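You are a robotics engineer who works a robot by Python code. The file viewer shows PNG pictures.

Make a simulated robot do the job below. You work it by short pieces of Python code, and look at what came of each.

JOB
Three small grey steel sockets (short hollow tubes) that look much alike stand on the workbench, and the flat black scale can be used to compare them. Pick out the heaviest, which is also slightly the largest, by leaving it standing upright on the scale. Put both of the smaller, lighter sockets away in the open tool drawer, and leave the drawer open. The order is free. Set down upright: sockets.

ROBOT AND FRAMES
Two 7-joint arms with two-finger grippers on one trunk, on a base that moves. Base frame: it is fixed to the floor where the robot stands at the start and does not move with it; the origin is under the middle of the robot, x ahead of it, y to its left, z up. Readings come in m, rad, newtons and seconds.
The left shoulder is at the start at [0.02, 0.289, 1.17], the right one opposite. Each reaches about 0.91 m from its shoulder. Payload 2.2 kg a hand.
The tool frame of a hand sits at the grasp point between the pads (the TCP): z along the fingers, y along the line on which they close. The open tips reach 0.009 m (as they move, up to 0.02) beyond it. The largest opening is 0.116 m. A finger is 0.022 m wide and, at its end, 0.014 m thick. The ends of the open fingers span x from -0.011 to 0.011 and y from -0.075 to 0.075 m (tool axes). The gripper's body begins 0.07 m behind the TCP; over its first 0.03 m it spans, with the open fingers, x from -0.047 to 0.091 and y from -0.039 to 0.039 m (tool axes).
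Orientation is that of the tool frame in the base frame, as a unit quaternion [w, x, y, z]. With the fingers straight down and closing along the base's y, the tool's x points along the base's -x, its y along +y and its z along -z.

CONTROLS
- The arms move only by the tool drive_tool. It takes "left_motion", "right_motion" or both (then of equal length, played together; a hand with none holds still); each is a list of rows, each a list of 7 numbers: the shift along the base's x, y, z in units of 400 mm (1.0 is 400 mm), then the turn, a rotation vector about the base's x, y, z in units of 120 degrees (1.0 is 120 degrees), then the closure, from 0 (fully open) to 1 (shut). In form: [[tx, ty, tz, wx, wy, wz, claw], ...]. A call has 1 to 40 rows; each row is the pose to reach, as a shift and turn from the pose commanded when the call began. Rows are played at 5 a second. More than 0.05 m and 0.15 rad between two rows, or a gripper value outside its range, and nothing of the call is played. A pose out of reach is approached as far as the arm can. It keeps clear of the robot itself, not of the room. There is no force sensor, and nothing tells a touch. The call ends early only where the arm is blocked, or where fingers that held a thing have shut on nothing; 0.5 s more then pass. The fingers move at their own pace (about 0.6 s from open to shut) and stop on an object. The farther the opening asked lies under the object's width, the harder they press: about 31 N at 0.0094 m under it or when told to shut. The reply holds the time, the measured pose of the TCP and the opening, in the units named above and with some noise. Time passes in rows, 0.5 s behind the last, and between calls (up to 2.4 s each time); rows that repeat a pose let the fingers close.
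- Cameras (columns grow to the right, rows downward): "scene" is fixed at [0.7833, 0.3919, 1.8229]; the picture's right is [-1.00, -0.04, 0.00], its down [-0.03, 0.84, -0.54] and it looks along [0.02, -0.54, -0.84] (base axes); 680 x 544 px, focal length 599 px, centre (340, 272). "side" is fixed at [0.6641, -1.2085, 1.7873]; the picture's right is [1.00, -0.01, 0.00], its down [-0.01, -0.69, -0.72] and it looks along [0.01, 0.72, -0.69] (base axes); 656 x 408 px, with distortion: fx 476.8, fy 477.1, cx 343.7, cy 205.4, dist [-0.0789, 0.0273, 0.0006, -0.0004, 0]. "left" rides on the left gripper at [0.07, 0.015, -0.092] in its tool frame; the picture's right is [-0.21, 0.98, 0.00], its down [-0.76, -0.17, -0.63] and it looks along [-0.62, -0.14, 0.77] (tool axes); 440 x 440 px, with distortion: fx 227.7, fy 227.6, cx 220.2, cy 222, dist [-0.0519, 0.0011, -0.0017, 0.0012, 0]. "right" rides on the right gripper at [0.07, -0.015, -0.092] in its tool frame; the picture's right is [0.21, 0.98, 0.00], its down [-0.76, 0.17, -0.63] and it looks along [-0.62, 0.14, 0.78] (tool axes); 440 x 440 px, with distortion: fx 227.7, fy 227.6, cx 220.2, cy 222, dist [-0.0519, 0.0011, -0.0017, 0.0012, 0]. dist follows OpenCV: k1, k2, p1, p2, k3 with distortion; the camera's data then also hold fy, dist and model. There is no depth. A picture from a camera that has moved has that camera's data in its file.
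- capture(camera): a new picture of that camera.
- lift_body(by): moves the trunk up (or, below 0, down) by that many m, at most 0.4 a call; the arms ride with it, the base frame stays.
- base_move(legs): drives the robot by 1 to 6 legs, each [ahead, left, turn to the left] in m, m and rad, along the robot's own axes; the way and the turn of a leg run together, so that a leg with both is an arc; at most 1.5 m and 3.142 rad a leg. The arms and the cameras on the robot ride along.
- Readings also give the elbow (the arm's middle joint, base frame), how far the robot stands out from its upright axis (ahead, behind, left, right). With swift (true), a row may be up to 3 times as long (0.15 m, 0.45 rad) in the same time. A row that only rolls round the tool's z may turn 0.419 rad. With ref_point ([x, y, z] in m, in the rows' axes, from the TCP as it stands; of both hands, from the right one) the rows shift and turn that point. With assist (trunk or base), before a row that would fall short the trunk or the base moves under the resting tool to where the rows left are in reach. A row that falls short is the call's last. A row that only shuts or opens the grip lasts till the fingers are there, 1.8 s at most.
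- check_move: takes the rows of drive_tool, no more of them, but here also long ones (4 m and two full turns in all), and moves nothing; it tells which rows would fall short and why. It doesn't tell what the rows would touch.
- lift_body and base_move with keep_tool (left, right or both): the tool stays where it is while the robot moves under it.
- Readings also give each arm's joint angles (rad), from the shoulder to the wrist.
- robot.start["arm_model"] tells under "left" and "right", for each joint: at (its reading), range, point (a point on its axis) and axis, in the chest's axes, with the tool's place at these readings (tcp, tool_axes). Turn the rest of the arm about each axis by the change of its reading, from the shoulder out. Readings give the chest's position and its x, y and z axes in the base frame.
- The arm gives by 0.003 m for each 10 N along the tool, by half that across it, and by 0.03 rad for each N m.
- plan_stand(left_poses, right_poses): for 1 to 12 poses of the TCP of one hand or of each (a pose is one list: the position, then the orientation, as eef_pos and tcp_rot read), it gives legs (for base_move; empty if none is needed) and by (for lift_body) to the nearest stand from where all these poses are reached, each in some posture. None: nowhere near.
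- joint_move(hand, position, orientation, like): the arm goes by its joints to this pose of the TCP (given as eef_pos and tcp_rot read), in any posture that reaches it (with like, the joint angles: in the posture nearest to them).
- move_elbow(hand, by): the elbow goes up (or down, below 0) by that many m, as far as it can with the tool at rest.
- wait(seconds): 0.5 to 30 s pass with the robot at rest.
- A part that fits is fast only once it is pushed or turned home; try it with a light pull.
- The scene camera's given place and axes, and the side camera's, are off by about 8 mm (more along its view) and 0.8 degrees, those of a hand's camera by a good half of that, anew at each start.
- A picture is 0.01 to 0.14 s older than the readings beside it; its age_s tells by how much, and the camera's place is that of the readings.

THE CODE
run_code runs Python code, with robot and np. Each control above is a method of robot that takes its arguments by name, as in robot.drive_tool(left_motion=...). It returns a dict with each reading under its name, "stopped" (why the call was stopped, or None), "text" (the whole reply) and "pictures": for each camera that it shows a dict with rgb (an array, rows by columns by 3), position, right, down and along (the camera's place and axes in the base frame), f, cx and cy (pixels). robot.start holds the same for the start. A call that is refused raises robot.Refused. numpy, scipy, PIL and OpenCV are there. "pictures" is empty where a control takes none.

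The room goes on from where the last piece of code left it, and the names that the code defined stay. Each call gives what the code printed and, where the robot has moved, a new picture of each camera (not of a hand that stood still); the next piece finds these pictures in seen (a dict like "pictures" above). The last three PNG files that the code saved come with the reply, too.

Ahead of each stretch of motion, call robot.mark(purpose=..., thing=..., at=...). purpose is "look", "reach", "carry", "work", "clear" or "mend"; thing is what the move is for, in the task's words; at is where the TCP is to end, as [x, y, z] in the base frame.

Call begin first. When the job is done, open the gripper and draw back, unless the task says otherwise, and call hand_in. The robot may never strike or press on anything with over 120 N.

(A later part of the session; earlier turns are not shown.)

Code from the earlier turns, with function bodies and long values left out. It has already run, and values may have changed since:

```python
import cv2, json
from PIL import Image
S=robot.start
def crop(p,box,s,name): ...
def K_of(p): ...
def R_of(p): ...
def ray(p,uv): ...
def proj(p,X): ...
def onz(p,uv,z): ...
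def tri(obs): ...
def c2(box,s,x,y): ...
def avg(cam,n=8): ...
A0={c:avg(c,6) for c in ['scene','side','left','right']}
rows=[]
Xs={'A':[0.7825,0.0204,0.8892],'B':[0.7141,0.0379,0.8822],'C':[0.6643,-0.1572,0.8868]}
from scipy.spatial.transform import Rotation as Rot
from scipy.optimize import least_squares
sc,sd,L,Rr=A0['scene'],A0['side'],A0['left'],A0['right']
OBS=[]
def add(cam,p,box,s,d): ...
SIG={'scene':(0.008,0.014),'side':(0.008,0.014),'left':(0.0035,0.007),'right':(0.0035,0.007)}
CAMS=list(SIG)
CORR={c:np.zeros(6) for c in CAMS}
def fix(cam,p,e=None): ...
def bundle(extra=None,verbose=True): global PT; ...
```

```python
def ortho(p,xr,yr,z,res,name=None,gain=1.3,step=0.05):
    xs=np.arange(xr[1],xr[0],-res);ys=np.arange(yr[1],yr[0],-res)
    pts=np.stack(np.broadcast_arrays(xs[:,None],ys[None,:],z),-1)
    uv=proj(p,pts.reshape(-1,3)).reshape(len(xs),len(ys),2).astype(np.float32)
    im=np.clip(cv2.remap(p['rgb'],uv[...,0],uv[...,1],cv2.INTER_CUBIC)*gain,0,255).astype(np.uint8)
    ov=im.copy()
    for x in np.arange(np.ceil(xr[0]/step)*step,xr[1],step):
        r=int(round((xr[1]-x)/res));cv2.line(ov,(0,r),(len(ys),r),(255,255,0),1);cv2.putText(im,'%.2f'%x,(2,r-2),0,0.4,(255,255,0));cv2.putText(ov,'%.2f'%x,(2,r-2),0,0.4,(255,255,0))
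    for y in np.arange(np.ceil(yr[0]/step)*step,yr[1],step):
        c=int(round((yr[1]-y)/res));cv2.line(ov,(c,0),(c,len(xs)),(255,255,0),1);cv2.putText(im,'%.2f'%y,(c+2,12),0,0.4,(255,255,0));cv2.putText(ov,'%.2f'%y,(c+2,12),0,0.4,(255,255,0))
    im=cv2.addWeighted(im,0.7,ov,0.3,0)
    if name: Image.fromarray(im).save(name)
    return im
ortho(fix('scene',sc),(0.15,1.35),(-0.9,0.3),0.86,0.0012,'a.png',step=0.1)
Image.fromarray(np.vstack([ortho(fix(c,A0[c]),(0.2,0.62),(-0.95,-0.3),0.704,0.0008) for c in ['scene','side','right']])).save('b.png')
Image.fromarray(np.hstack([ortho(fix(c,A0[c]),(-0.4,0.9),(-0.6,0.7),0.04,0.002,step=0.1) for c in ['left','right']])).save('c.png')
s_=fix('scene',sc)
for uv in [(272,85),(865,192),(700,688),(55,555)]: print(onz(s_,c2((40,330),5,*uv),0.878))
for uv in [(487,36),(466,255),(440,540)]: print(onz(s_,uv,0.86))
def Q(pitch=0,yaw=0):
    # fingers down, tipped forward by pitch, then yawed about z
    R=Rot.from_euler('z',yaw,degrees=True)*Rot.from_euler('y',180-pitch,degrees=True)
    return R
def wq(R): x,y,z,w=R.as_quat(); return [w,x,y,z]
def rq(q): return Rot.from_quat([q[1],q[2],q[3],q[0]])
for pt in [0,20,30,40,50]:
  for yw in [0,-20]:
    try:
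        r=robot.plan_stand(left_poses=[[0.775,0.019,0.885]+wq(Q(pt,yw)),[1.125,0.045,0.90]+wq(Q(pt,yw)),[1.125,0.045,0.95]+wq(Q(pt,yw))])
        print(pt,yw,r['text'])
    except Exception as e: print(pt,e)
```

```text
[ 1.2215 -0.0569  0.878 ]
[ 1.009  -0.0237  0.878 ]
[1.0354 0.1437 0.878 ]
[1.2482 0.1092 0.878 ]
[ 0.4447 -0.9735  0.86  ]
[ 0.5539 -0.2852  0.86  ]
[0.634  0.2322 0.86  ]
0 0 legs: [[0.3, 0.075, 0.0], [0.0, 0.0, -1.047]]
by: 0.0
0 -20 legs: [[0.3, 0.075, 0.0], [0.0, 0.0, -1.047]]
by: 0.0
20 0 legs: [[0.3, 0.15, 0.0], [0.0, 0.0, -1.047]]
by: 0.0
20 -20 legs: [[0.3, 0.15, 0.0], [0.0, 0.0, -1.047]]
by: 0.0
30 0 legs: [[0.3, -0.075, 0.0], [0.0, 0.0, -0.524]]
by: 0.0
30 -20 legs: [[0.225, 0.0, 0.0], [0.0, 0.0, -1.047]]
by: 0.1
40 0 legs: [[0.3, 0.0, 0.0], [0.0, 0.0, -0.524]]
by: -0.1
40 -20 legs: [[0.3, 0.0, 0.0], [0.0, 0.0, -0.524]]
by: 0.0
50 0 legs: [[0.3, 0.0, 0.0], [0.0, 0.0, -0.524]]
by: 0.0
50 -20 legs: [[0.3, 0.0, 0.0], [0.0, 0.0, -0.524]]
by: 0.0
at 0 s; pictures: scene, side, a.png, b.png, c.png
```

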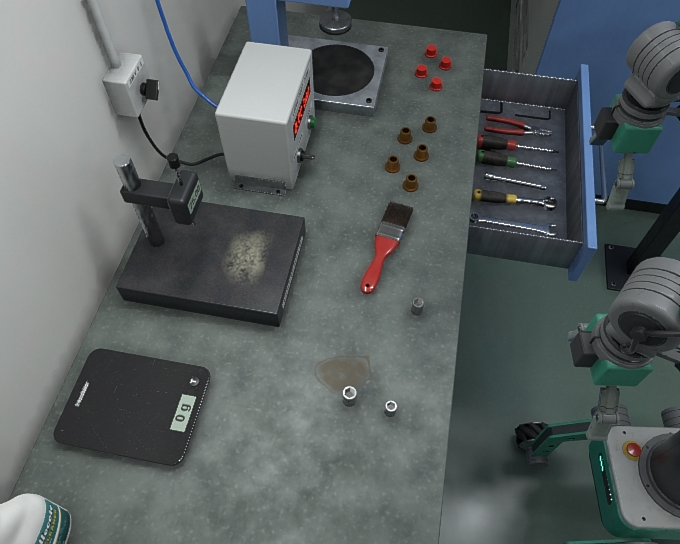

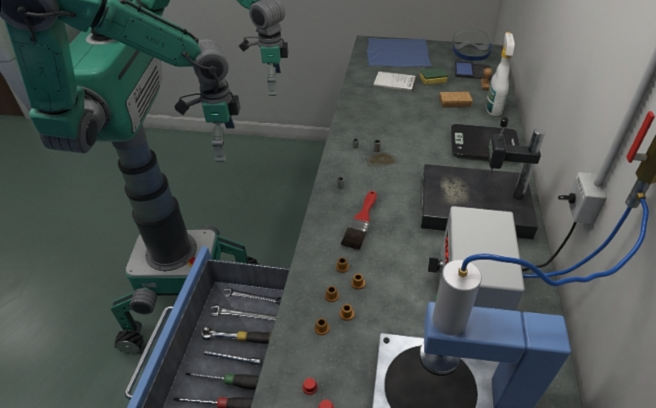

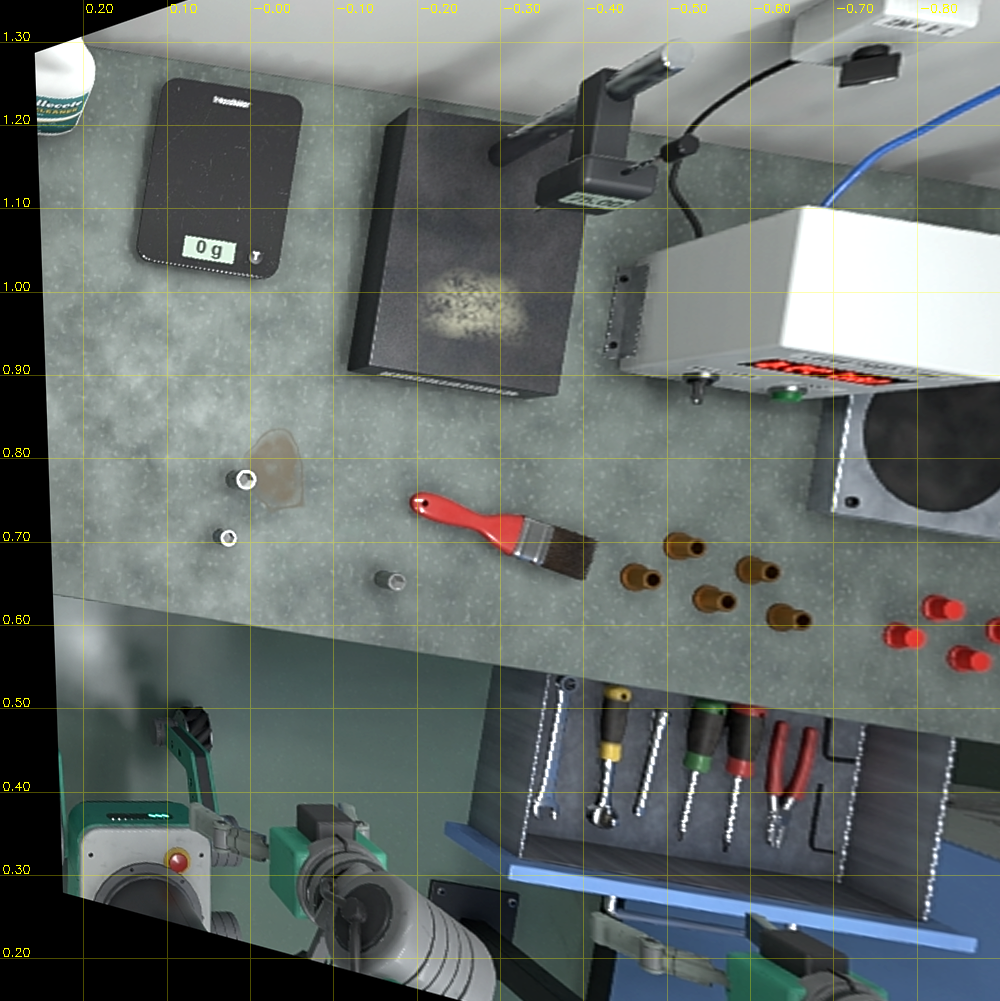

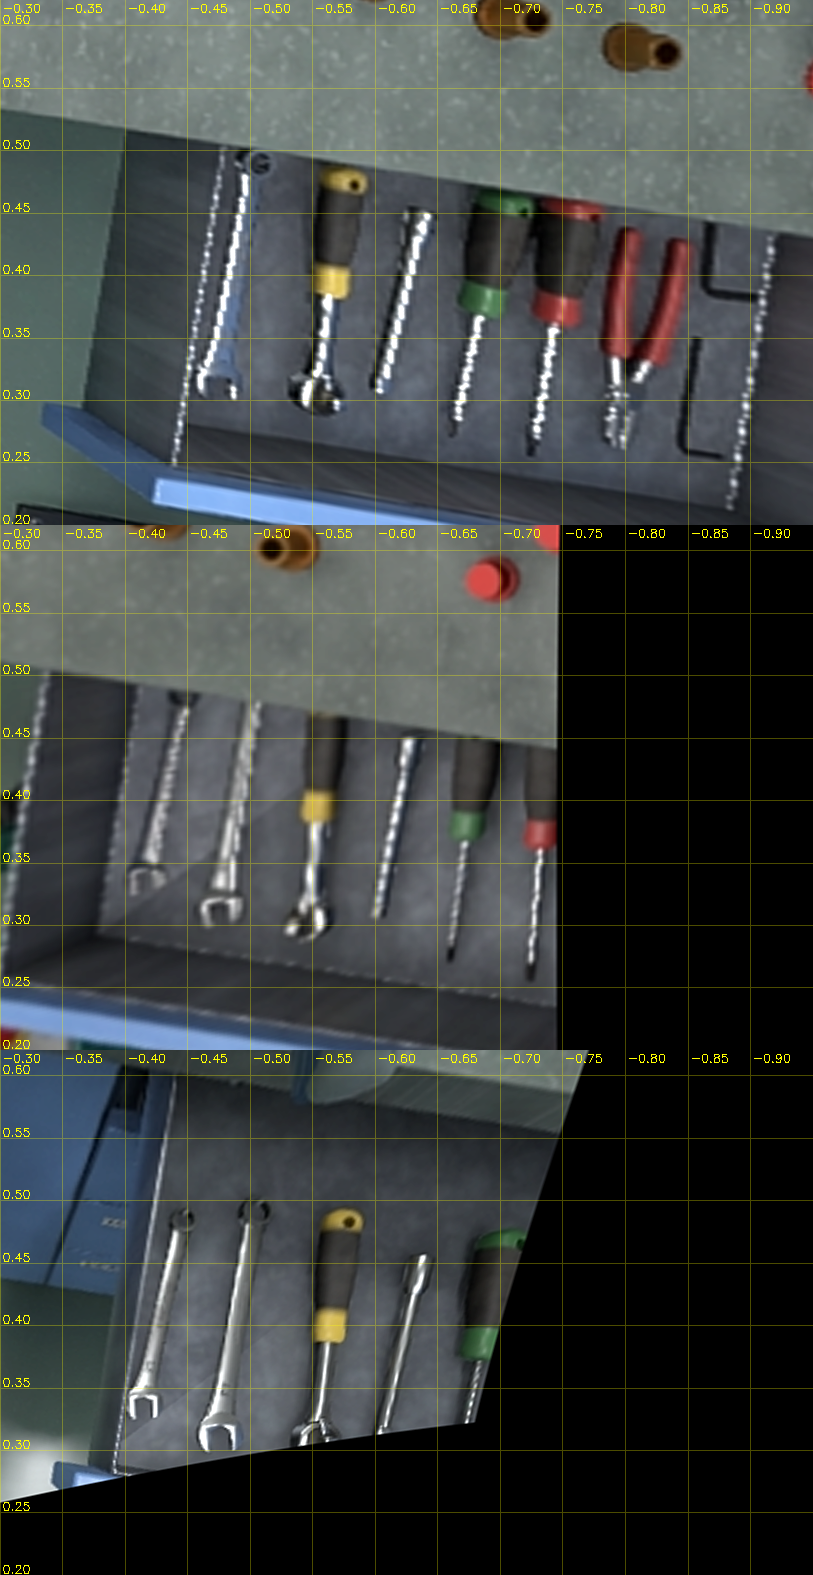

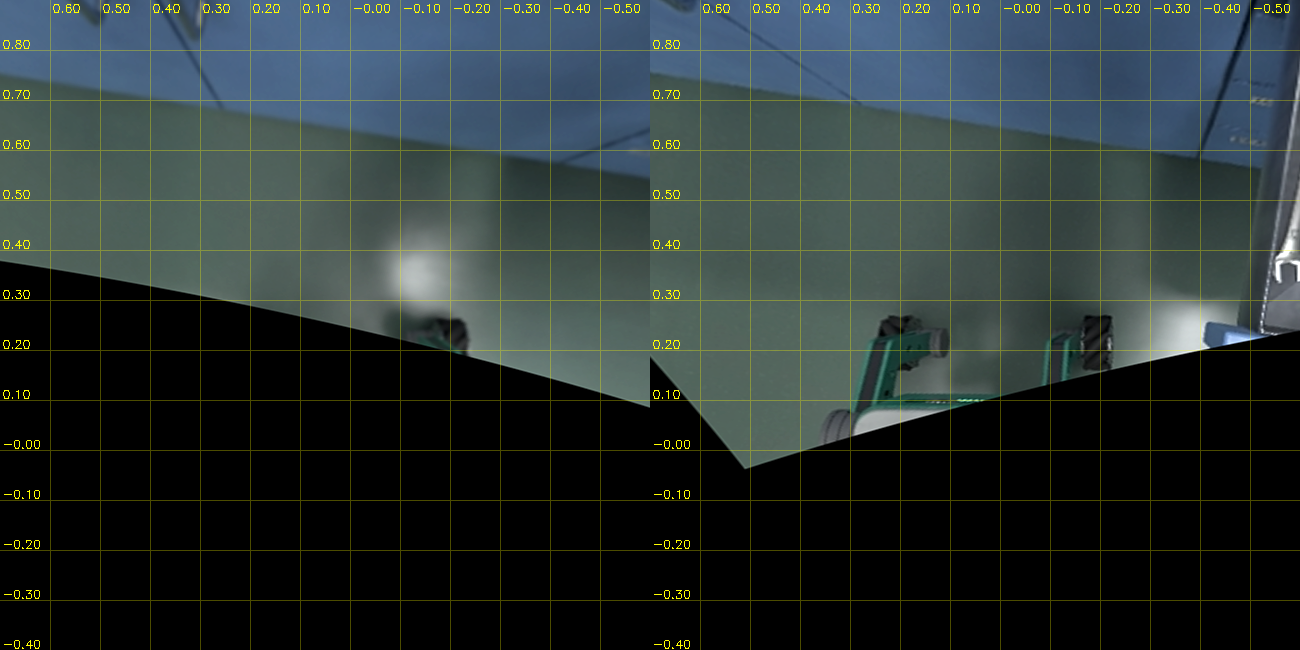

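```python
from scipy.spatial.transform import Slerp
def state():
    return robot.capture(camera='scene')
st=state();print(st['text'])
print('door edge',tri([(fix('left',L),(269.5,107.5)),(fix('right',Rr),(307,153))]))
def row(p0,R0,p,R,c):
    return list((np.array(p)-p0)/0.4)+list((R*R0.inv()).as_rotvec()/np.radians(120))+[float(c)]
def test(base,hand,poses):
    Rb=Rot.from_euler('z',base[2],degrees=True);t=np.array([base[0],base[1],0])
    p0=np.array(S[hand+'_eef_pos']);R0=rq(S[hand+'_tcp_rot'])
    rows=[row(p0,R0,Rb.inv().apply(np.array(p)-t),Rb.inv()*R,0.5) for p,R in poses]
    print(base,hand,robot.check_move(**{hand+'_motion':rows})['text'])
for base in [(0.262,0,-25),(0.255,0.0,-28)]:
    for pt in [25,30]:
        test(base,'left',[([0.76,0.02,0.97],Q(pt,-25)),([0.775,0.019,0.888],Q(pt,-25)),([0.79,0.02,0.96],Q(pt,-25)),([1.12,0.045,0.95],Q(pt,-17)),([1.12,0.045,0.905],Q(pt,-17)),([1.09,0.055,0.98],Q(pt,-17)),([0.85,0.3,1.08],Q(10,-10))])
    test(base,'right',[([0.45,-0.45,1.0],Q(0,-70)),([0.37,-0.52,0.85],Q(0,-99)),([0.37,-0.52,0.728],Q(0,-99)),([0.37,-0.52,0.85],Q(0,-99)),([0.335,-0.64,0.85],Q(0,-99)),([0.335,-0.64,0.728],Q(0,-99))])
    Rb=Rot.from_euler('z',base[2],degrees=True);t=np.array([base[0],base[1],0])
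    print(robot.plan_stand(right_poses=[list(Rb.inv().apply(np.array(p)-t))+wq(Rb.inv()*R) for p,R in [([0.707,0.037,0.887],Q(0,-25)),([0.707,0.037,0.97],Q(0,-25)),([0.656,-0.157,0.887],Q(0,-30))]])['text'])
```

```text
taken
door edge (array([0.6808, 0.2578, 0.0515]), [array([ 0. , -0.7]), array([-0.3,  0.5])])
(0.262, 0, -25) left every row is in reach
(0.262, 0, -25) left every row is in reach
(0.262, 0, -25) right every row is in reach
legs: [[0.0, 0.15, 0.0]]
by: 0.1
(0.255, 0.0, -28) left every row is in reach
(0.255, 0.0, -28) left every row is in reach
(0.255, 0.0, -28) right every row is in reach
legs: [[0.0, 0.075, 0.0], [0.0, 0.0, 0.262]]
by: 0.1
at 0 s; pictures: scene, side
```

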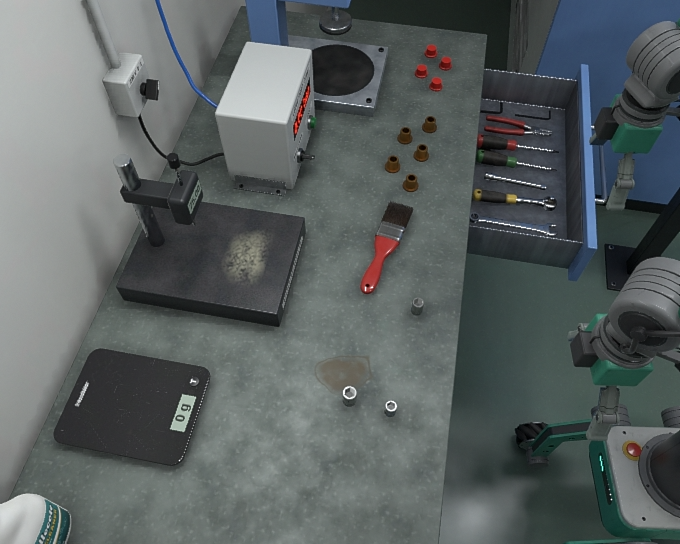

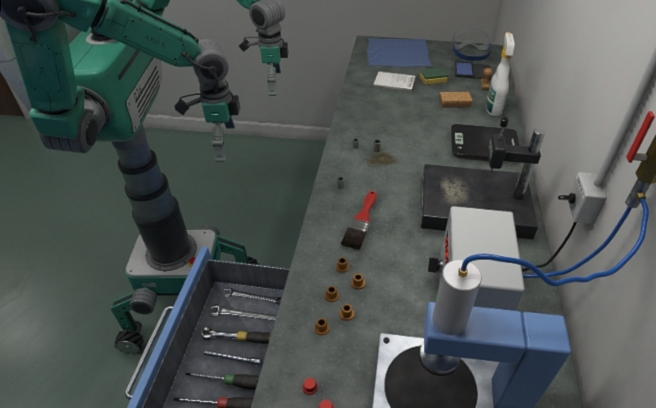

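```python
AM=S['arm_model']
def fk(hand,q):
    m=AM[hand];R=np.eye(3);t=np.zeros(3);pts=[]
    for i in range(7):
        a=np.array(m['axis'][i]);a=a/np.linalg.norm(a);p=np.array(m['point'][i])
        pts.append(R@p+t)
        Ri=Rot.from_rotvec(a*(q[i]-m['at'][i])).as_matrix()
        t=t+R@(p-Ri@p);R=R@Ri
    return R@np.array(m['tcp'])+t,R@np.array(m['tool_axes']).T,np.array(pts)
def ik(hand,base,p,R,q0=None,cz=1.1696):
    Rb=Rot.from_euler('z',base[2],degrees=True);pl=Rb.inv().apply(np.array(p)-[base[0],base[1],cz]);Rl=Rb.inv()*R
    m=AM[hand];q0=np.array(m['at']) if q0 is None else q0;lo,hi=np.array(m['range']).T
    def f(q):
        x,Rx,_=fk(hand,q);return np.r_[(x-pl)*100,(Rot.from_matrix(Rx)*Rl.inv()).as_rotvec()*20,(q-q0)*0.05]
    s=least_squares(f,np.clip(q0,lo+1e-3,hi-1e-3),bounds=(lo,hi));x,_,pts=fk(hand,s.x)
    return s.x,np.linalg.norm(x-pl),Rb.apply(pts[3])+[base[0],base[1],cz]
base=(0.262,0,-25)
for p,R in [([0.707,0.037,0.887],Q(0,-25)),([0.707,0.037,0.97],Q(0,-25)),([0.656,-0.157,0.887],Q(0,-30)),([0.37,-0.52,0.728],Q(0,-99)),([0.335,-0.64,0.728],Q(0,-99))]:
    print(ik('right',base,p,R)); test(base,'right',[(p,R)])
for p,R in [([0.775,0.019,0.888],Q(25,-25)),([1.12,0.045,0.905],Q(25,-17)),([1.12,0.045,0.905],Q(28,-17))]:
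    print(ik('left',base,p,R))
```

```text
(array([ 1.3678, -0.4014,  1.5685,  1.0967, -1.7698, -1.541 ,  1.5001]), np.float64(0.0023451805650731065), array([ 0.5143, -0.2457,  1.1068]))
(0.262, 0, -25) right right hand would fall short: row 1 (row 1: the arm would meet the other arm; short by 0.212 m and 0.0 rad; no clear posture reaches the last pose from here; it does with the base 0.071 m ahead and 0.071 to the left and the trunk moved by -0.15; it does with the tool turned by [0.262, 0.0, 0.0] rad about the base axes; with assist the robot looks for a place from which the rows are in reach)
(array([ 1.5893, -0.4014,  1.5679,  1.1187, -1.5485, -1.5591,  1.5201]), np.float64(0.0017296560057409069), array([ 0.5201, -0.2483,  1.1778]))
(0.262, 0, -25) right right hand would fall short: row 1 (row 1: the arm would meet the robot's body; short by 0.202 m and 0.0 rad; no clear posture reaches the last pose from here; it does with the base 0.0 m ahead and 0.1 to the left and the trunk moved by 0.15; it does with the tool turned by [0.367, -0.367, 0.0] rad about the base axes; with assist the robot looks for a place from which the rows are in reach)
(array([ 2.2643, -0.4014,  0.5211,  1.663 , -0.3068, -0.5707,  0.9754]), np.float64(1.5410896345938563e-06), array([ 0.466 , -0.2388,  1.3612]))
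(0.262, 0, -25) right right hand would fall short: row 1 (row 1: the arm would meet the other arm; short by 0.058 m and 0.017 rad; the last pose is in reach with the trunk moved by 0.1 m; with assist the robot looks for a place from which the rows are in reach)
(array([ 1.9696,  0.415 , -0.1538,  2.0873,  0.0911,  0.1503,  0.7606]), np.float64(1.2152956535068705e-06), array([ 0.3786, -0.5377,  1.2725]))
(0.262, 0, -25) right every row is in reach
(array([ 2.0123,  0.6433, -0.2695,  1.8322, -0.0804, -0.0912,  0.6816]), np.float64(9.505953537871037e-07), array([ 0.3062, -0.5854,  1.2674]))
(0.262, 0, -25) right every row is in reach
(array([ 2.366 , -0.2573,  0.0271,  2.2146, -0.2174,  0.2997,  0.4581]), np.float64(1.525859931370684e-06), array([0.6026, 0.0585, 1.4006]))
(array([ 1.8296,  0.2746,  0.2751,  0.8127, -0.4932, -0.6293,  0.2149]), np.float64(2.6141751649326426e-06), array([0.7533, 0.191 , 1.2325]))
(array([ 1.8601,  0.2768,  0.2465,  0.891 , -0.519 , -0.5295,  0.2586]), np.float64(2.0490086289520004e-06), array([0.7518, 0.1935, 1.2428]))
at 0 s; pictures: scene, side
```

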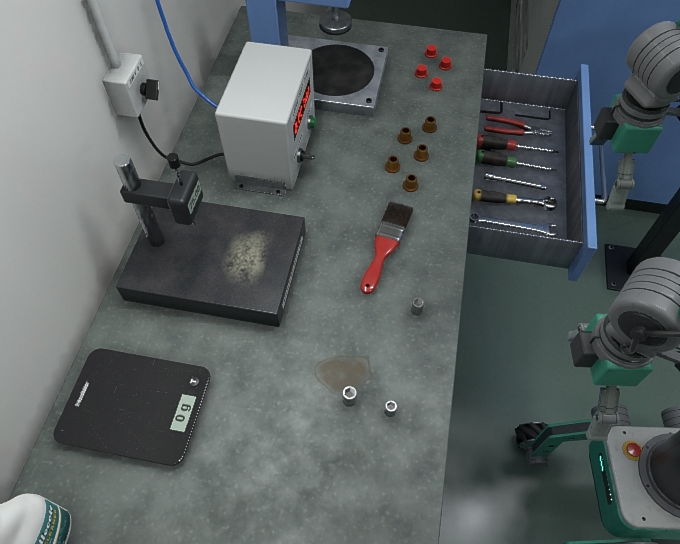

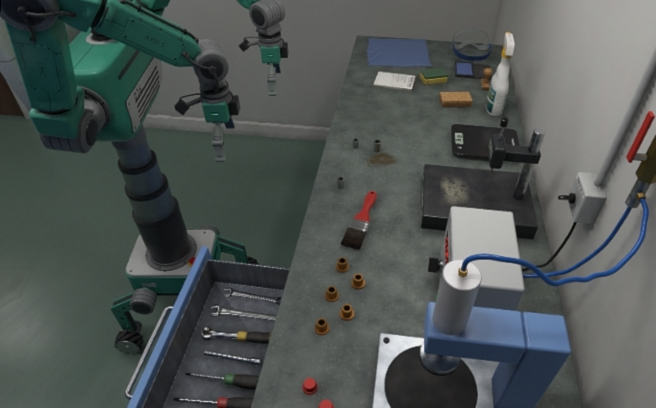

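```python
def test2(base,lp,rp):
    Rb=Rot.from_euler('z',base[2],degrees=True);t=np.array([base[0],base[1],0]);kw={}
    for hand,poses in [('left',lp),('right',rp)]:
        p0=np.array(S[hand+'_eef_pos']);R0=rq(S[hand+'_tcp_rot'])
        kw[hand+'_motion']=[row(p0,R0,Rb.inv().apply(np.array(x[0])-t),Rb.inv()*x[1],0.5) if x else [0]*6+[0.5] for x in poses]
    print(base,'both',robot.check_move(**kw)['text'])
for base in [(0.31,0.08,-15),(0.315,0.05,-12),(0.30,0.08,-18),(0.32,0.03,-10)]:
    for pt in [28,32]:
        test(base,'left',[([0.76,0.02,0.97],Q(pt,-25)),([0.775,0.019,0.888],Q(pt,-25)),([0.79,0.02,0.96],Q(pt,-25)),([1.115,0.05,0.94],Q(pt,-22)),([1.115,0.05,0.905],Q(pt,-22)),([1.09,0.06,0.98],Q(pt,-22))])
        print(ik('left',base,[1.115,0.05,0.905],Q(pt,-22)))
    print('A',ik('left',base,[0.775,0.019,0.888],Q(30,-25)))
    rp=[None,([0.656,-0.157,0.97],Q(0,-25)),([0.656,-0.157,0.887],Q(0,-25)),([0.656,-0.157,0.97],Q(0,-25)),([0.37,-0.52,0.92],Q(0,-99)),([0.37,-0.52,0.728],Q(0,-99)),([0.37,-0.52,0.92],Q(0,-99)),([0.707,0.037,0.97],Q(0,-15)),([0.707,0.037,0.887],Q(0,-15)),([0.707,0.037,0.97],Q(0,-15)),([0.335,-0.64,0.92],Q(0,-99)),([0.335,-0.64,0.728],Q(0,-99))]
    test2(base,[([0.87,0.28,1.06],Q(15,-15))]*len(rp),rp)
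    print('B',ik('right',base,[0.707,0.037,0.887],Q(0,-15)))
    print()
```

```text
(0.31, 0.08, -15) left every row is in reach
(array([ 1.7347, -0.044 ,  0.3488,  0.6343, -0.4826, -0.6597,  0.2132]), np.float64(4.479750173179693e-06), array([0.7444, 0.2364, 1.2018]))
(0.31, 0.08, -15) left every row is in reach
(array([ 1.7835, -0.0356,  0.3168,  0.7622, -0.5186, -0.515 ,  0.2825]), np.float64(2.9426332455474516e-06), array([0.7438, 0.2407, 1.2192]))
A (array([ 2.3639, -0.4014,  0.3803,  2.0466,  0.6421,  0.3095, -0.2945]), np.float64(4.145198104173912e-06), array([0.6044, 0.1435, 1.3865]))
(0.31, 0.08, -15) both right hand would fall short: row 8 (row 8: joint 4 at its end (1 is at the shoulder); short by 0.521 m and 1.169 rad; another posture of the arm reaches the last pose; with assist the robot looks for a place from which the rows are in reach)
B (array([ 2.2342, -0.4014,  0.6487,  1.6559, -0.5114, -0.612 ,  1.1307]), np.float64(2.1482038679359716e-06), array([ 0.5563, -0.1176,  1.3539]))

(0.315, 0.05, -12) left every row is in reach
(array([ 1.737 , -0.0485,  0.3704,  0.6445, -0.4824, -0.6544,  0.1674]), np.float64(4.391032511057557e-06), array([0.7399, 0.2268, 1.2029]))
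(0.315, 0.05, -12) left every row is in reach
(array([ 1.7839, -0.0362,  0.3444,  0.7703, -0.5206, -0.5109,  0.2333]), np.float64(2.93294403035954e-06), array([0.7395, 0.2322, 1.2196]))
A (array([ 2.3757, -0.4014,  0.3704,  2.0847,  0.4727,  0.3195, -0.1734]), np.float64(3.4531083496889276e-06), array([0.6034, 0.1296, 1.3894]))
(0.315, 0.05, -12) both right hand would fall short: row 5, 6, 8, 9, 10, 11 (row 5: joint 4 at its end (1 is at the shoulder); short by 0.278 m and 0.768 rad; another posture of the arm reaches the last pose; with assist the robot looks for a place from which the rows are in reach)
B (array([ 2.2275, -0.4014,  0.679 ,  1.66  , -0.559 , -0.6212,  1.2403]), np.float64(2.393751019943635e-06), array([ 0.572 , -0.1339,  1.3524]))

(0.3, 0.08, -18) left every row is in reach
(array([ 1.766 ,  0.0206,  0.3311,  0.7041, -0.4915, -0.6247,  0.2313]), np.float64(3.5788382365711625e-06), array([0.7492, 0.2364, 1.2131]))
(0.3, 0.08, -18) left every row is in reach
(array([ 1.8091,  0.0243,  0.2945,  0.8185, -0.5256, -0.4857,  0.2983]), np.float64(2.4735760333133722e-06), array([0.748 , 0.2394, 1.2284]))
A (array([ 2.3696, -0.4014,  0.3188,  2.0696,  0.5155,  0.2989, -0.138 ]), np.float64(3.5725823889771202e-06), array([0.5976, 0.1297, 1.388 ]))
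(0.3, 0.08, -18) both every row is in reach
B (array([ 2.1736, -0.4014,  0.6977,  1.5681, -0.5955, -0.6885,  1.144 ]), np.float64(2.385699415247038e-06), array([ 0.5451, -0.1322,  1.3376]))

(0.32, 0.03, -10) left every row is in reach
(array([ 1.7436, -0.0497,  0.3839,  0.663 , -0.4845, -0.6456,  0.141 ]), np.float64(4.180414109572949e-06), array([0.738 , 0.2207, 1.2054]))
(0.32, 0.03, -10) left every row is in reach
(array([ 1.7882, -0.0357,  0.3614,  0.7849, -0.5238, -0.504 ,  0.2043]), np.float64(2.8504887142077734e-06), array([0.7375, 0.2267, 1.2213]))
A (array([ 2.3835, -0.4014,  0.3639,  2.1116,  0.3658,  0.3317, -0.0994]), np.float64(3.038724453524584e-06), array([0.6039, 0.1201, 1.3914]))
(0.32, 0.03, -10) both right hand would fall short: row 5, 6, 7, 8, 11, 12 (row 5: joint 4 at its end (1 is at the shoulder); short by 0.321 m and 0.89 rad; another posture of the arm reaches the last pose; with assist the robot looks for a place from which the rows are in reach)
B (array([ 2.2221, -0.4014,  0.7008,  1.6632, -0.5933, -0.6285,  1.3163]), np.float64(2.5686715748882967e-06), array([ 0.5839, -0.1445,  1.3511]))
at 0 s; pictures: scene, side
```

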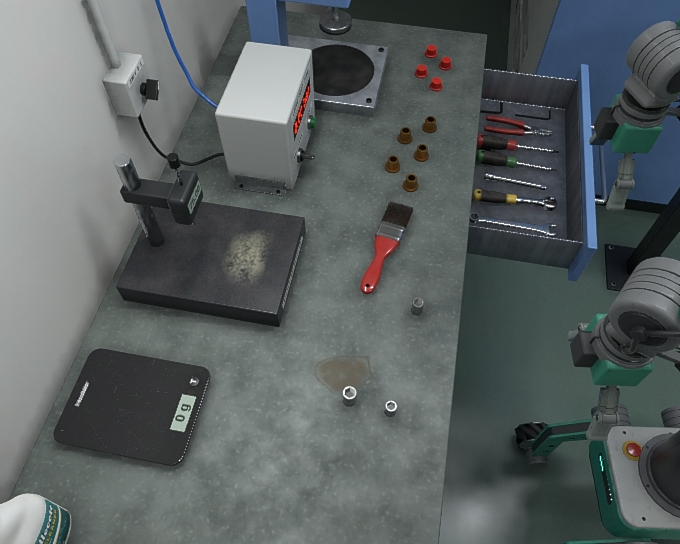

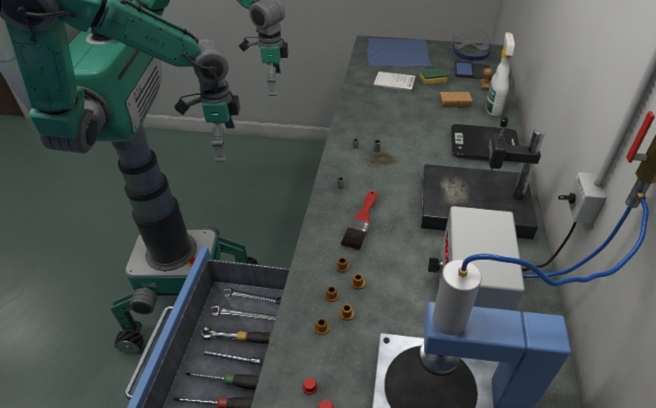

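```python
th=np.radians(-17)+0.003
V=np.array([[np.sin(th),-(1-np.cos(th))],[1-np.cos(th),np.sin(th)]])/th
leg=np.linalg.solve(V,[0.299,0.074]);print(leg)
robot.mark(purpose='reach',thing='largest socket',at=[0.768,0.004,1.085])
r=robot.base_move(legs=[[float(leg[0]),float(leg[1]),float(th)]]);print(r['text']);last=r
```

```text
[0.286  0.1174]
time: 2.4
left_eef_pos: [0.7702, 0.0066, 1.0851]
left_tcp_rot: [-0.001, 0.142, 0.99, 0.0]
left_grip_width: 0.1147
left_joint angles: [2.602, -0.093, 0.531, 1.693, -0.241, -0.946, 0.648]
left_elbow: [0.5863, 0.2353, 1.4655]
right_eef_pos: [0.595, -0.3015, 1.1171]
right_tcp_rot: [-0.002, 0.141, 0.99, 0.001]
right_grip_width: 0.1142
right_joint angles: [2.957, 0.239, 0.197, 2.129, -0.344, -0.899, 0.375]
right_elbow: [0.3081, -0.3162, 1.5153]
trunk travel left (down, up): [-0.314, 0.176]
robot x, y, heading: [0.2985, 0.0725, -0.284]
stands out: [0.528, 0.302, 0.349, 0.436]
chest position: [0.3048, 0.0683, 1.1694]
chest axes: [[0.9597, -0.2809, -0.004], [0.2809, 0.9597, 0.0015], [0.0034, -0.0026, 1.0]]
at 2 s; pictures: scene, right, left, side
```

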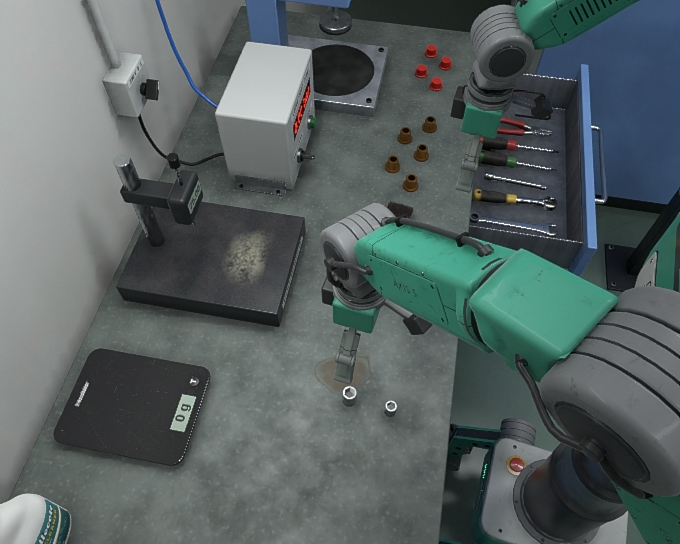

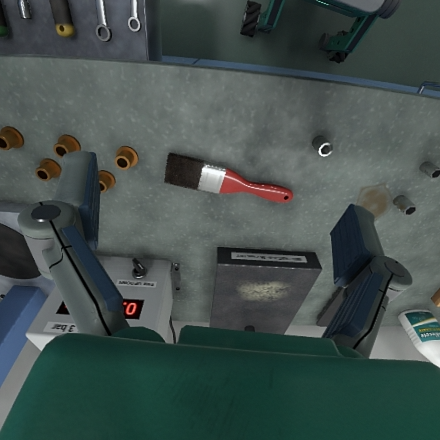

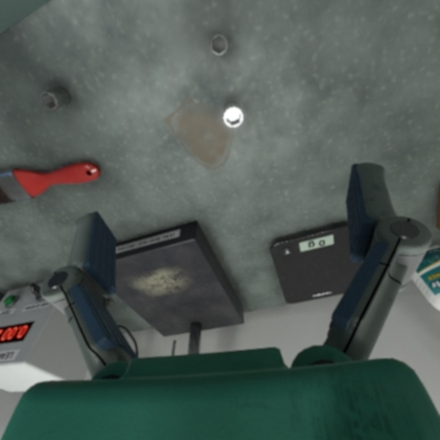

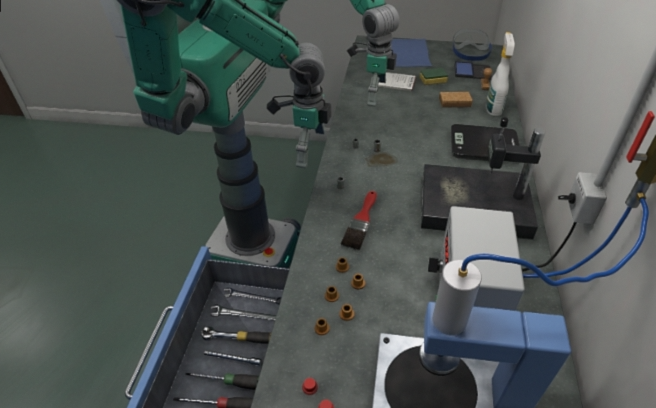

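```python
A1={c:avg(c,5) for c in ['scene','side','left','right']}
def tiles(cam,p,names,name,h=20,s=7):
    out=[];boxes={}
    for n in names:
        uv=proj(fix(cam,p),PT[n])[0];x0,y0=int(round(uv[0]))-h,int(round(uv[1]))-h
        im=np.array(Image.fromarray(p['rgb']).crop((x0,y0,x0+2*h,y0+2*h)).resize((2*h*s,2*h*s),Image.BICUBIC))
        im=np.clip(255*(im/255.)**0.75,0,255).astype(np.uint8)
        c=((uv-[x0,y0]+0.5)*s).round().astype(int);cv2.drawMarker(im,tuple(int(v) for v in c),(0,255,0),cv2.MARKER_CROSS,9,1);cv2.putText(im,n,(3,14),0,0.5,(255,255,0))
        i=len(out);boxes[n]=(x0-(i%4)*2*h,y0-(i//4)*2*h);out.append(im)
        print(n,'pred',c+[(i%4)*2*h*s,(i//4)*2*h*s],end='; ')
    print()
    while len(out)%4: out.append(np.zeros_like(out[0]))
    Image.fromarray(np.vstack([np.hstack(out[i:i+4]) for i in range(0,len(out),4)])).save(name);return boxes
bl=tiles('left',A1['left'],['A','B','C','brush','stain','disp','tare','logo'],'a.png')
br=tiles('right',A1['right'],['A','B','C','brush','b1','b2','b3','b4','b5','yhole','ring1','stain'],'b.png')
crop(A1['side'],(255,30,345,180),7,'c.png')
```

```text
A pred [146 143]; B pred [426 146]; C pred [701 144]; brush pred [986 143]; stain pred [141 422]; disp pred [422 426]; tare pred [700 421]; logo pred [987 424]; 
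A pred [145 141]; B pred [426 142]; C pred [706 142]; brush pred [983 141]; b1 pred [143 426]; b2 pred [420 423]; b3 pred [703 424]; b4 pred [986 427]; b5 pred [147 701]; yhole pred [423 702]; ring1 pred [705 707]; stain pred [982 703];
at 2 s; pictures: a.png, b.png, c.png
```

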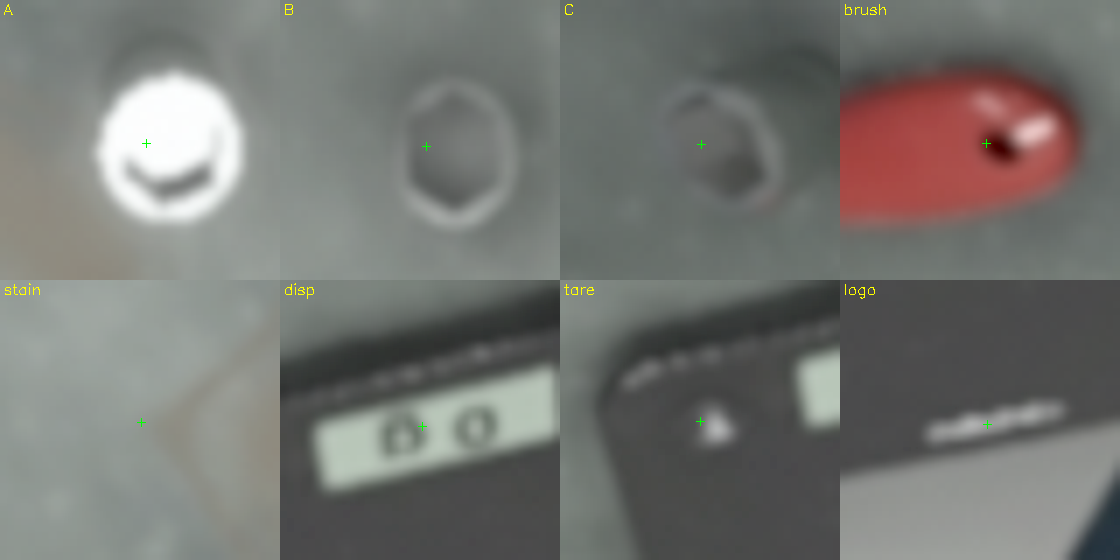

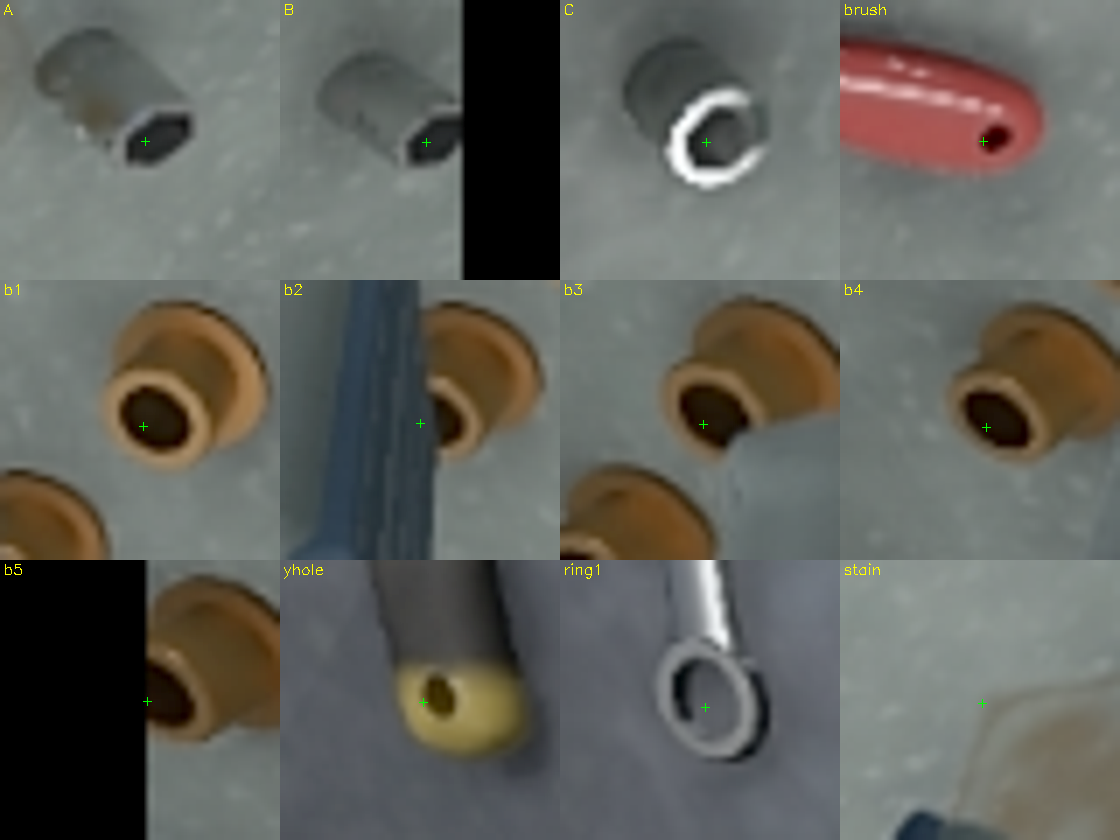

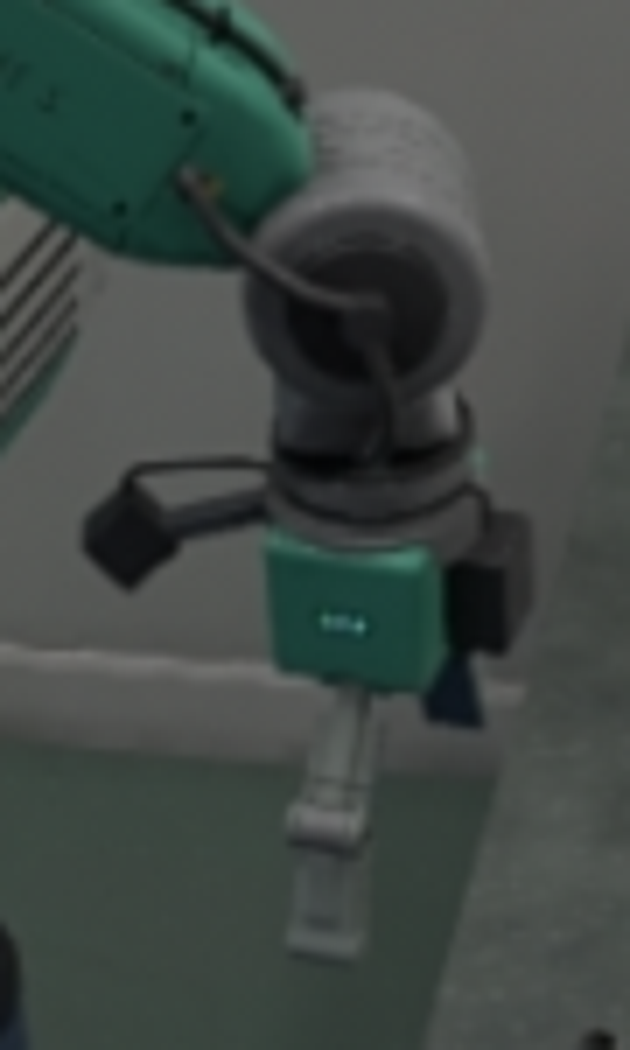

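```python
def addt(cam,p,boxes,d,s=7):
    for n,xy in d.items(): add(cam,p,boxes[n],s,{n:xy})
addt('left',A1['left'],bl,{'A':(171,148),'B':(455,152),'C':(719,146),'brush':(1003,146),'stain':(160,424),'disp':(440,428),'tare':(715,423),'logo':(995,422)})
addt('right',A1['right'],br,{'A':(158,138),'B':(438,138),'C':(719,137),'brush':(995,137),'b1':(156,419),'b3':(714,416),'b4':(997,420),'yhole':(439,695),'ring1':(707,698),'stain':(991,701)})
def bundle2(extra=None,odo=0.003,show=None):
    global PT,PICE,ODO
    names=sorted({o[2] for o in OBS});names=[n for n in names if sum(o[2]==n for o in OBS)>1]
    obs=[o for o in OBS if o[2] in names]
    X0=[tri([(fix(o[0],o[1]),o[3]) for o in obs if o[2]==n])[0] for n in names]
    groups={}
    for o in obs: groups.setdefault(id(o[1]),[]).append(o)
    hp=[k for k,g in groups.items() if g[0][0] in('left','right')]
    n0=24+3+6*len(hp)
    def cams(x):
        out={}
        for k,g in groups.items():
            c,p=g[0][:2];e=x[6*CAMS.index(c):][:6]
            if k in hp: e=e+x[27+6*hp.index(k):][:6]
            q=fix(c,p,e)
            if p is L or p is Rr:
                Rz=Rot.from_euler('z',x[26]);q['position']=Rz.apply(q['position'])+[x[24],x[25],0]
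                for a in['right','down','along']: q[a]=Rz.apply(q[a])
            out[k]=q
        return out
    def f(x):
        X=dict(zip(names,x[n0:].reshape(-1,3)));C=cams(x);r=[]
        for k,g in groups.items(): r+=list(((proj(C[k],np.array([X[o[2]] for o in g]))-np.array([o[3] for o in g]))/0.4).ravel())
        for i,c in enumerate(CAMS): r+=list(x[6*i:6*i+3]/SIG[c][0])+list(x[6*i+3:6*i+6]/SIG[c][1])
        r+=list(x[24:27]/[odo,odo,odo*1.5]);r+=list((x[27:n0].reshape(-1,6)/([0.0007]*3+[0.002]*3)).ravel())
        zs=np.array([X[k][2] for k in ['b1','b2','b3','b4','b5']]);r+=list((zs-zs.mean())/0.0005)
        zs=np.array([X[k][2] for k in ['disp','logo']]);r+=list((zs-zs.mean())/0.0007)
        if extra: r+=list(extra(X,x))
        return np.array(r)
    s=least_squares(f,np.concatenate([np.concatenate([CORR[c] for c in CAMS]),np.zeros(n0-24),np.ravel(X0)]),loss='soft_l1',f_scale=1.5,x_scale=0.01,max_nfev=30)
    for i,c in enumerate(CAMS): CORR[c]=s.x[6*i:6*i+6];print(c,CORR[c])
    print('odo',s.x[24:27]);print(s.x[27:n0].reshape(-1,6))
    PT=dict(zip(names,s.x[n0:].reshape(-1,3)));PICE=cams(s.x)
    cov=np.sqrt(np.diag(np.linalg.inv(s.jac.T@s.jac)))[n0:].reshape(-1,3)
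    for n,cv in zip(names,cov):
        if show is None or n in show: print(n,PT[n],cv,[np.round(np.linalg.norm(proj(PICE[id(o[1])],PT[n])[0]-o[3]),1).item() for o in obs if o[2]==n])
bundle2()
for c in ['left','right']: print([ (k,A1[c][k]) for k in ['position','along']], seen[c]['position'])
```

```text
scene [ 0.0043 -0.0038 -0.0006  0.0026 -0.0026 -0.0046]
side [-0.0036 -0.0007 -0.0027 -0.0044  0.0027 -0.0081]
left [-0.     -0.0009  0.0004  0.0008 -0.0072  0.0028]
right [ 0.0004  0.0022  0.0018 -0.0024  0.0017  0.0001]
odo [0.0007 0.0024 0.0003]
[[ 0.0002  0.0002  0.0001  0.0003 -0.0008  0.0004]
 [ 0.     -0.0002 -0.0001 -0.0012  0.     -0.0006]
 [-0.0002 -0.0003 -0.     -0.0003  0.0002 -0.0002]
 [ 0.      0.0003  0.0002  0.001   0.0001  0.0006]]
A [0.7766 0.022  0.8962] [0.0029 0.0029 0.0034] [0.0, 0.1, 0.3, 0.2, 0.1, 0.1]
B [0.7086 0.04   0.8896] [0.0028 0.0029 0.0034] [0.1, 0.1, 0.1, 0.1, 0.2, 0.1]
C [ 0.6576 -0.1543  0.893 ] [0.0027 0.0027 0.0033] [0.1, 0.2, 0.1, 0.2, 0.1, 0.0]
b1 [ 0.6595 -0.4562  0.8872] [0.0029 0.0029 0.0035] [0.1, 0.1, 0.1]
b2 [ 0.6967 -0.5078  0.8873] [0.0031 0.0032 0.0035] [0.1, 0.1]
b3 [ 0.6337 -0.5435  0.8873] [0.0031 0.0032 0.0035] [0.2, 0.1, 0.1]
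b4 [ 0.6684 -0.5946  0.8872] [0.0032 0.0034 0.0035] [0.0, 0.1, 0.0]
b5 [ 0.612  -0.6311  0.8873] [0.0033 0.0035 0.0035] [0.1, 0.1]
brush [ 0.7484 -0.1976  0.875 ] [0.0028 0.0027 0.0034] [0.2, 0.2, 0.3, 0.0, 0.1, 0.0]
d1 [1.0559 0.0256 0.8765] [0.0036 0.0035 0.0039] [0.1, 0.2]
d2 [1.0308 0.0294 0.8765] [0.0035 0.0034 0.0039] [0.1, 0.2]
d3 [1.0395 0.0913 0.8788] [0.0036 0.0035 0.004 ] [0.1, 0.2]
d4 [1.0644 0.0876 0.8794] [0.0037 0.0036 0.004 ] [0.2, 0.4]
disp [1.0476 0.0592 0.8787] [0.0036 0.0035 0.0038] [0.1, 0.1, 0.4, 0.2]
ext1 [ 0.4547 -0.6287  0.7087] [0.0036 0.0037 0.0045] [0.4, 0.8, 0.3]
ext2 [ 0.3072 -0.5996  0.7036] [0.0038 0.0038 0.0047] [0.0, 0.0]
fp1 [ 0.2915 -0.3429  0.8145] [0.0034 0.0032 0.004 ] [0.1, 0.2]
fp2 [ 0.2742 -0.3405  0.815 ] [0.0034 0.0032 0.0041] [0.1, 0.1]
gnose [ 0.373  -0.673   0.7126] [0.0038 0.0039 0.0046] [0.3, 0.3, 0.4]
gtip [ 0.2726 -0.6575  0.7054] [0.004  0.004  0.0048] [0.1, 0.1]
jaw [ 0.3209 -0.4728  0.7021] [0.0036 0.0034 0.0046] [0.5, 0.3, 0.1]
logo [1.221  0.0322 0.8791] [0.0042 0.0038 0.0039] [0.1, 0.3, 0.1]
r1 [ 0.5903 -0.7694  0.8809] [0.0036 0.0039 0.004 ] [0.2, 0.2]
rimc [ 0.29   -0.3705  0.793 ] [0.0034 0.0031 0.0041] [0.4, 1.0, 0.5]
ring1 [ 0.4917 -0.4999  0.7068] [0.0033 0.0035 0.0046] [0.3, 0.5, 0.8]
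rnose [ 0.3652 -0.7328  0.7116] [0.004  0.0041 0.0048] [0.0, 0.0]
rtip [ 0.2569 -0.7213  0.7045] [0.0042 0.0042 0.0049] [0.1, 0.1]
stain [ 0.7458 -0.0592  0.8615] [0.0028 0.0028 0.0035] [0.2, 0.2, 0.4, 0.3, 0.2, 0.3]
tare [1.0392 0.0048 0.8812] [0.0035 0.0033 0.0037] [0.2, 0.1, 0.1, 0.0]
yhole [ 0.4777 -0.5657  0.7214] [0.0034 0.0036 0.0047] [0.3, 0.2, 0.4]
ynose [ 0.3869 -0.5547  0.7107] [0.0035 0.0035 0.0045] [0.1, 0.1, 0.1]
[('position', array([0.7081, 0.0407, 1.1755])), ('along', array([ 0.5541, -0.3014, -0.776 ]))] [0.7081 0.0407 1.1755]
[('position', array([ 0.5223, -0.2977,  1.2099])), ('along', array([ 0.6294, -0.0398, -0.7761]))] [ 0.5223 -0.2977  1.2099]
at 2 s; pictures: none, as the robot has not moved
```

```python
from scipy.interpolate import BSpline
CMD={h:[np.array(last[h+'_eef_pos']),rq(last[h+'_tcp_rot']),0.0] for h in ['left','right']}
def path(hand,ctrl,R1=None,c1=None,step=0.04,rs=(0,1),cs=(0,1),n=None,start=None,ease=(0.3,0.35)):
    # smooth B-spline from the commanded pose over control points, eased at both ends
    p0,R0,c0=start or CMD[hand];R1=R0 if R1 is None else R1;c1=c0 if c1 is None else c1
    C=np.array([p0]+[np.array(c,float) for c in ctrl]);k=min(2,len(C)-1)
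    kn=np.r_[[0]*k,np.linspace(0,1,len(C)-k+1),[1]*k];D=BSpline(kn,C,k)(np.linspace(0,1,600))
    s=np.r_[0,np.cumsum(np.linalg.norm(np.diff(D,axis=0),axis=1))];Ln=max(s[-1],1e-9)
    t=np.linspace(0,1,1000);v=np.minimum(1,np.minimum(t/ease[0]+0.08,(1-t)/ease[1]+0.03));u=np.cumsum(v);u=(u-u[0])/(u[-1]-u[0])
    sl=Slerp([0,1],Rot.concatenate([R0,R1]))
    def ramp(f,ab):
        x=np.clip((f-ab[0])/(ab[1]-ab[0]),0,1);return x if ab==(0,1) else 0.5*x+0.5*x*x*(3-2*x)
    for N in ([n] if n else range(2,41)):
        fs=np.interp(np.arange(1,N+1)/N,t,u)
        out=[(np.array([np.interp(f*Ln,s,D[:,i]) for i in range(3)]),sl(ramp(f,rs)),c0+(c1-c0)*ramp(f,cs)) for f in fs]
        al=[(p0,R0,c0)]+out
        if all(np.linalg.norm(a[0]-b[0])<=step and (a[1]*b[1].inv()).magnitude()<=0.135 for a,b in zip(al,al[1:])): break
    return out
def rows_of(hand,ps): p0,R0,_=CMD[hand];return [[float(v) for v in row(p0,R0,*x)] for x in ps]
def check(hand,ps): return robot.check_move(**{hand+'_motion':rows_of(hand,ps)})['text']
def play(hand,ps):
    global last
    t=check(hand,ps)
    if 'every row is in reach' not in t: print('NOT PLAYED',t);raise RuntimeError(t)
    last=r=robot.drive_tool(**{hand+'_motion':rows_of(hand,ps)});CMD[hand]=list(ps[-1])
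    p=np.array(r[hand+'_eef_pos']);R=rq(r[hand+'_tcp_rot'])
    print(len(ps),'rows; t',r['time'],'stopped',r['stopped'],'pos',p,'err',p-ps[-1][0],'rot err',(R*ps[-1][1].inv()).as_rotvec(),'grip',r[hand+'_grip_width'],'q',r[hand+'_joint angles'],'elbow',r[hand+'_elbow'],'chest',r['chest position'])
    if r['stopped']: print(r['text']);CMD[hand][:2]=[p,R];raise RuntimeError('stopped')
    return r
RA=Q(30,-22);fw=np.array([np.cos(np.radians(-22)),np.sin(np.radians(-22)),0])
gA=np.array([PT['A'][0],PT['A'][1],0.8905])-0.003*fw
pre=gA-0.02*fw+[0,0,0.05]
ps=path('left',[pre-0.012*fw+[0,0,0.05],pre],RA,0.5,step=0.035)
print(check('left',ps+[(gA,RA,0.5),(gA+[0,0,0.06],RA,1),(np.array([1.12,0.045,0.95]),RA,1),(np.array([1.12,0.045,0.908]),RA,1)]))
robot.mark(purpose='reach',thing='largest socket',at=gA.tolist())
play('left',ps);
```

```text
every row is in reach
7 rows; t 5.4 stopped None pos [0.7547 0.0306 0.9417] err [-0.0005  0.      0.0012] rot err [0.0014 0.0023 0.0072] grip 0.0561 q [2.405, -0.073, 0.579, 2.194, -2.054, -0.548, 2.299] elbow [0.6402, 0.2276, 1.419] chest [0.3039, 0.07, 1.1697]
at 5 s; pictures: scene, left, side
```

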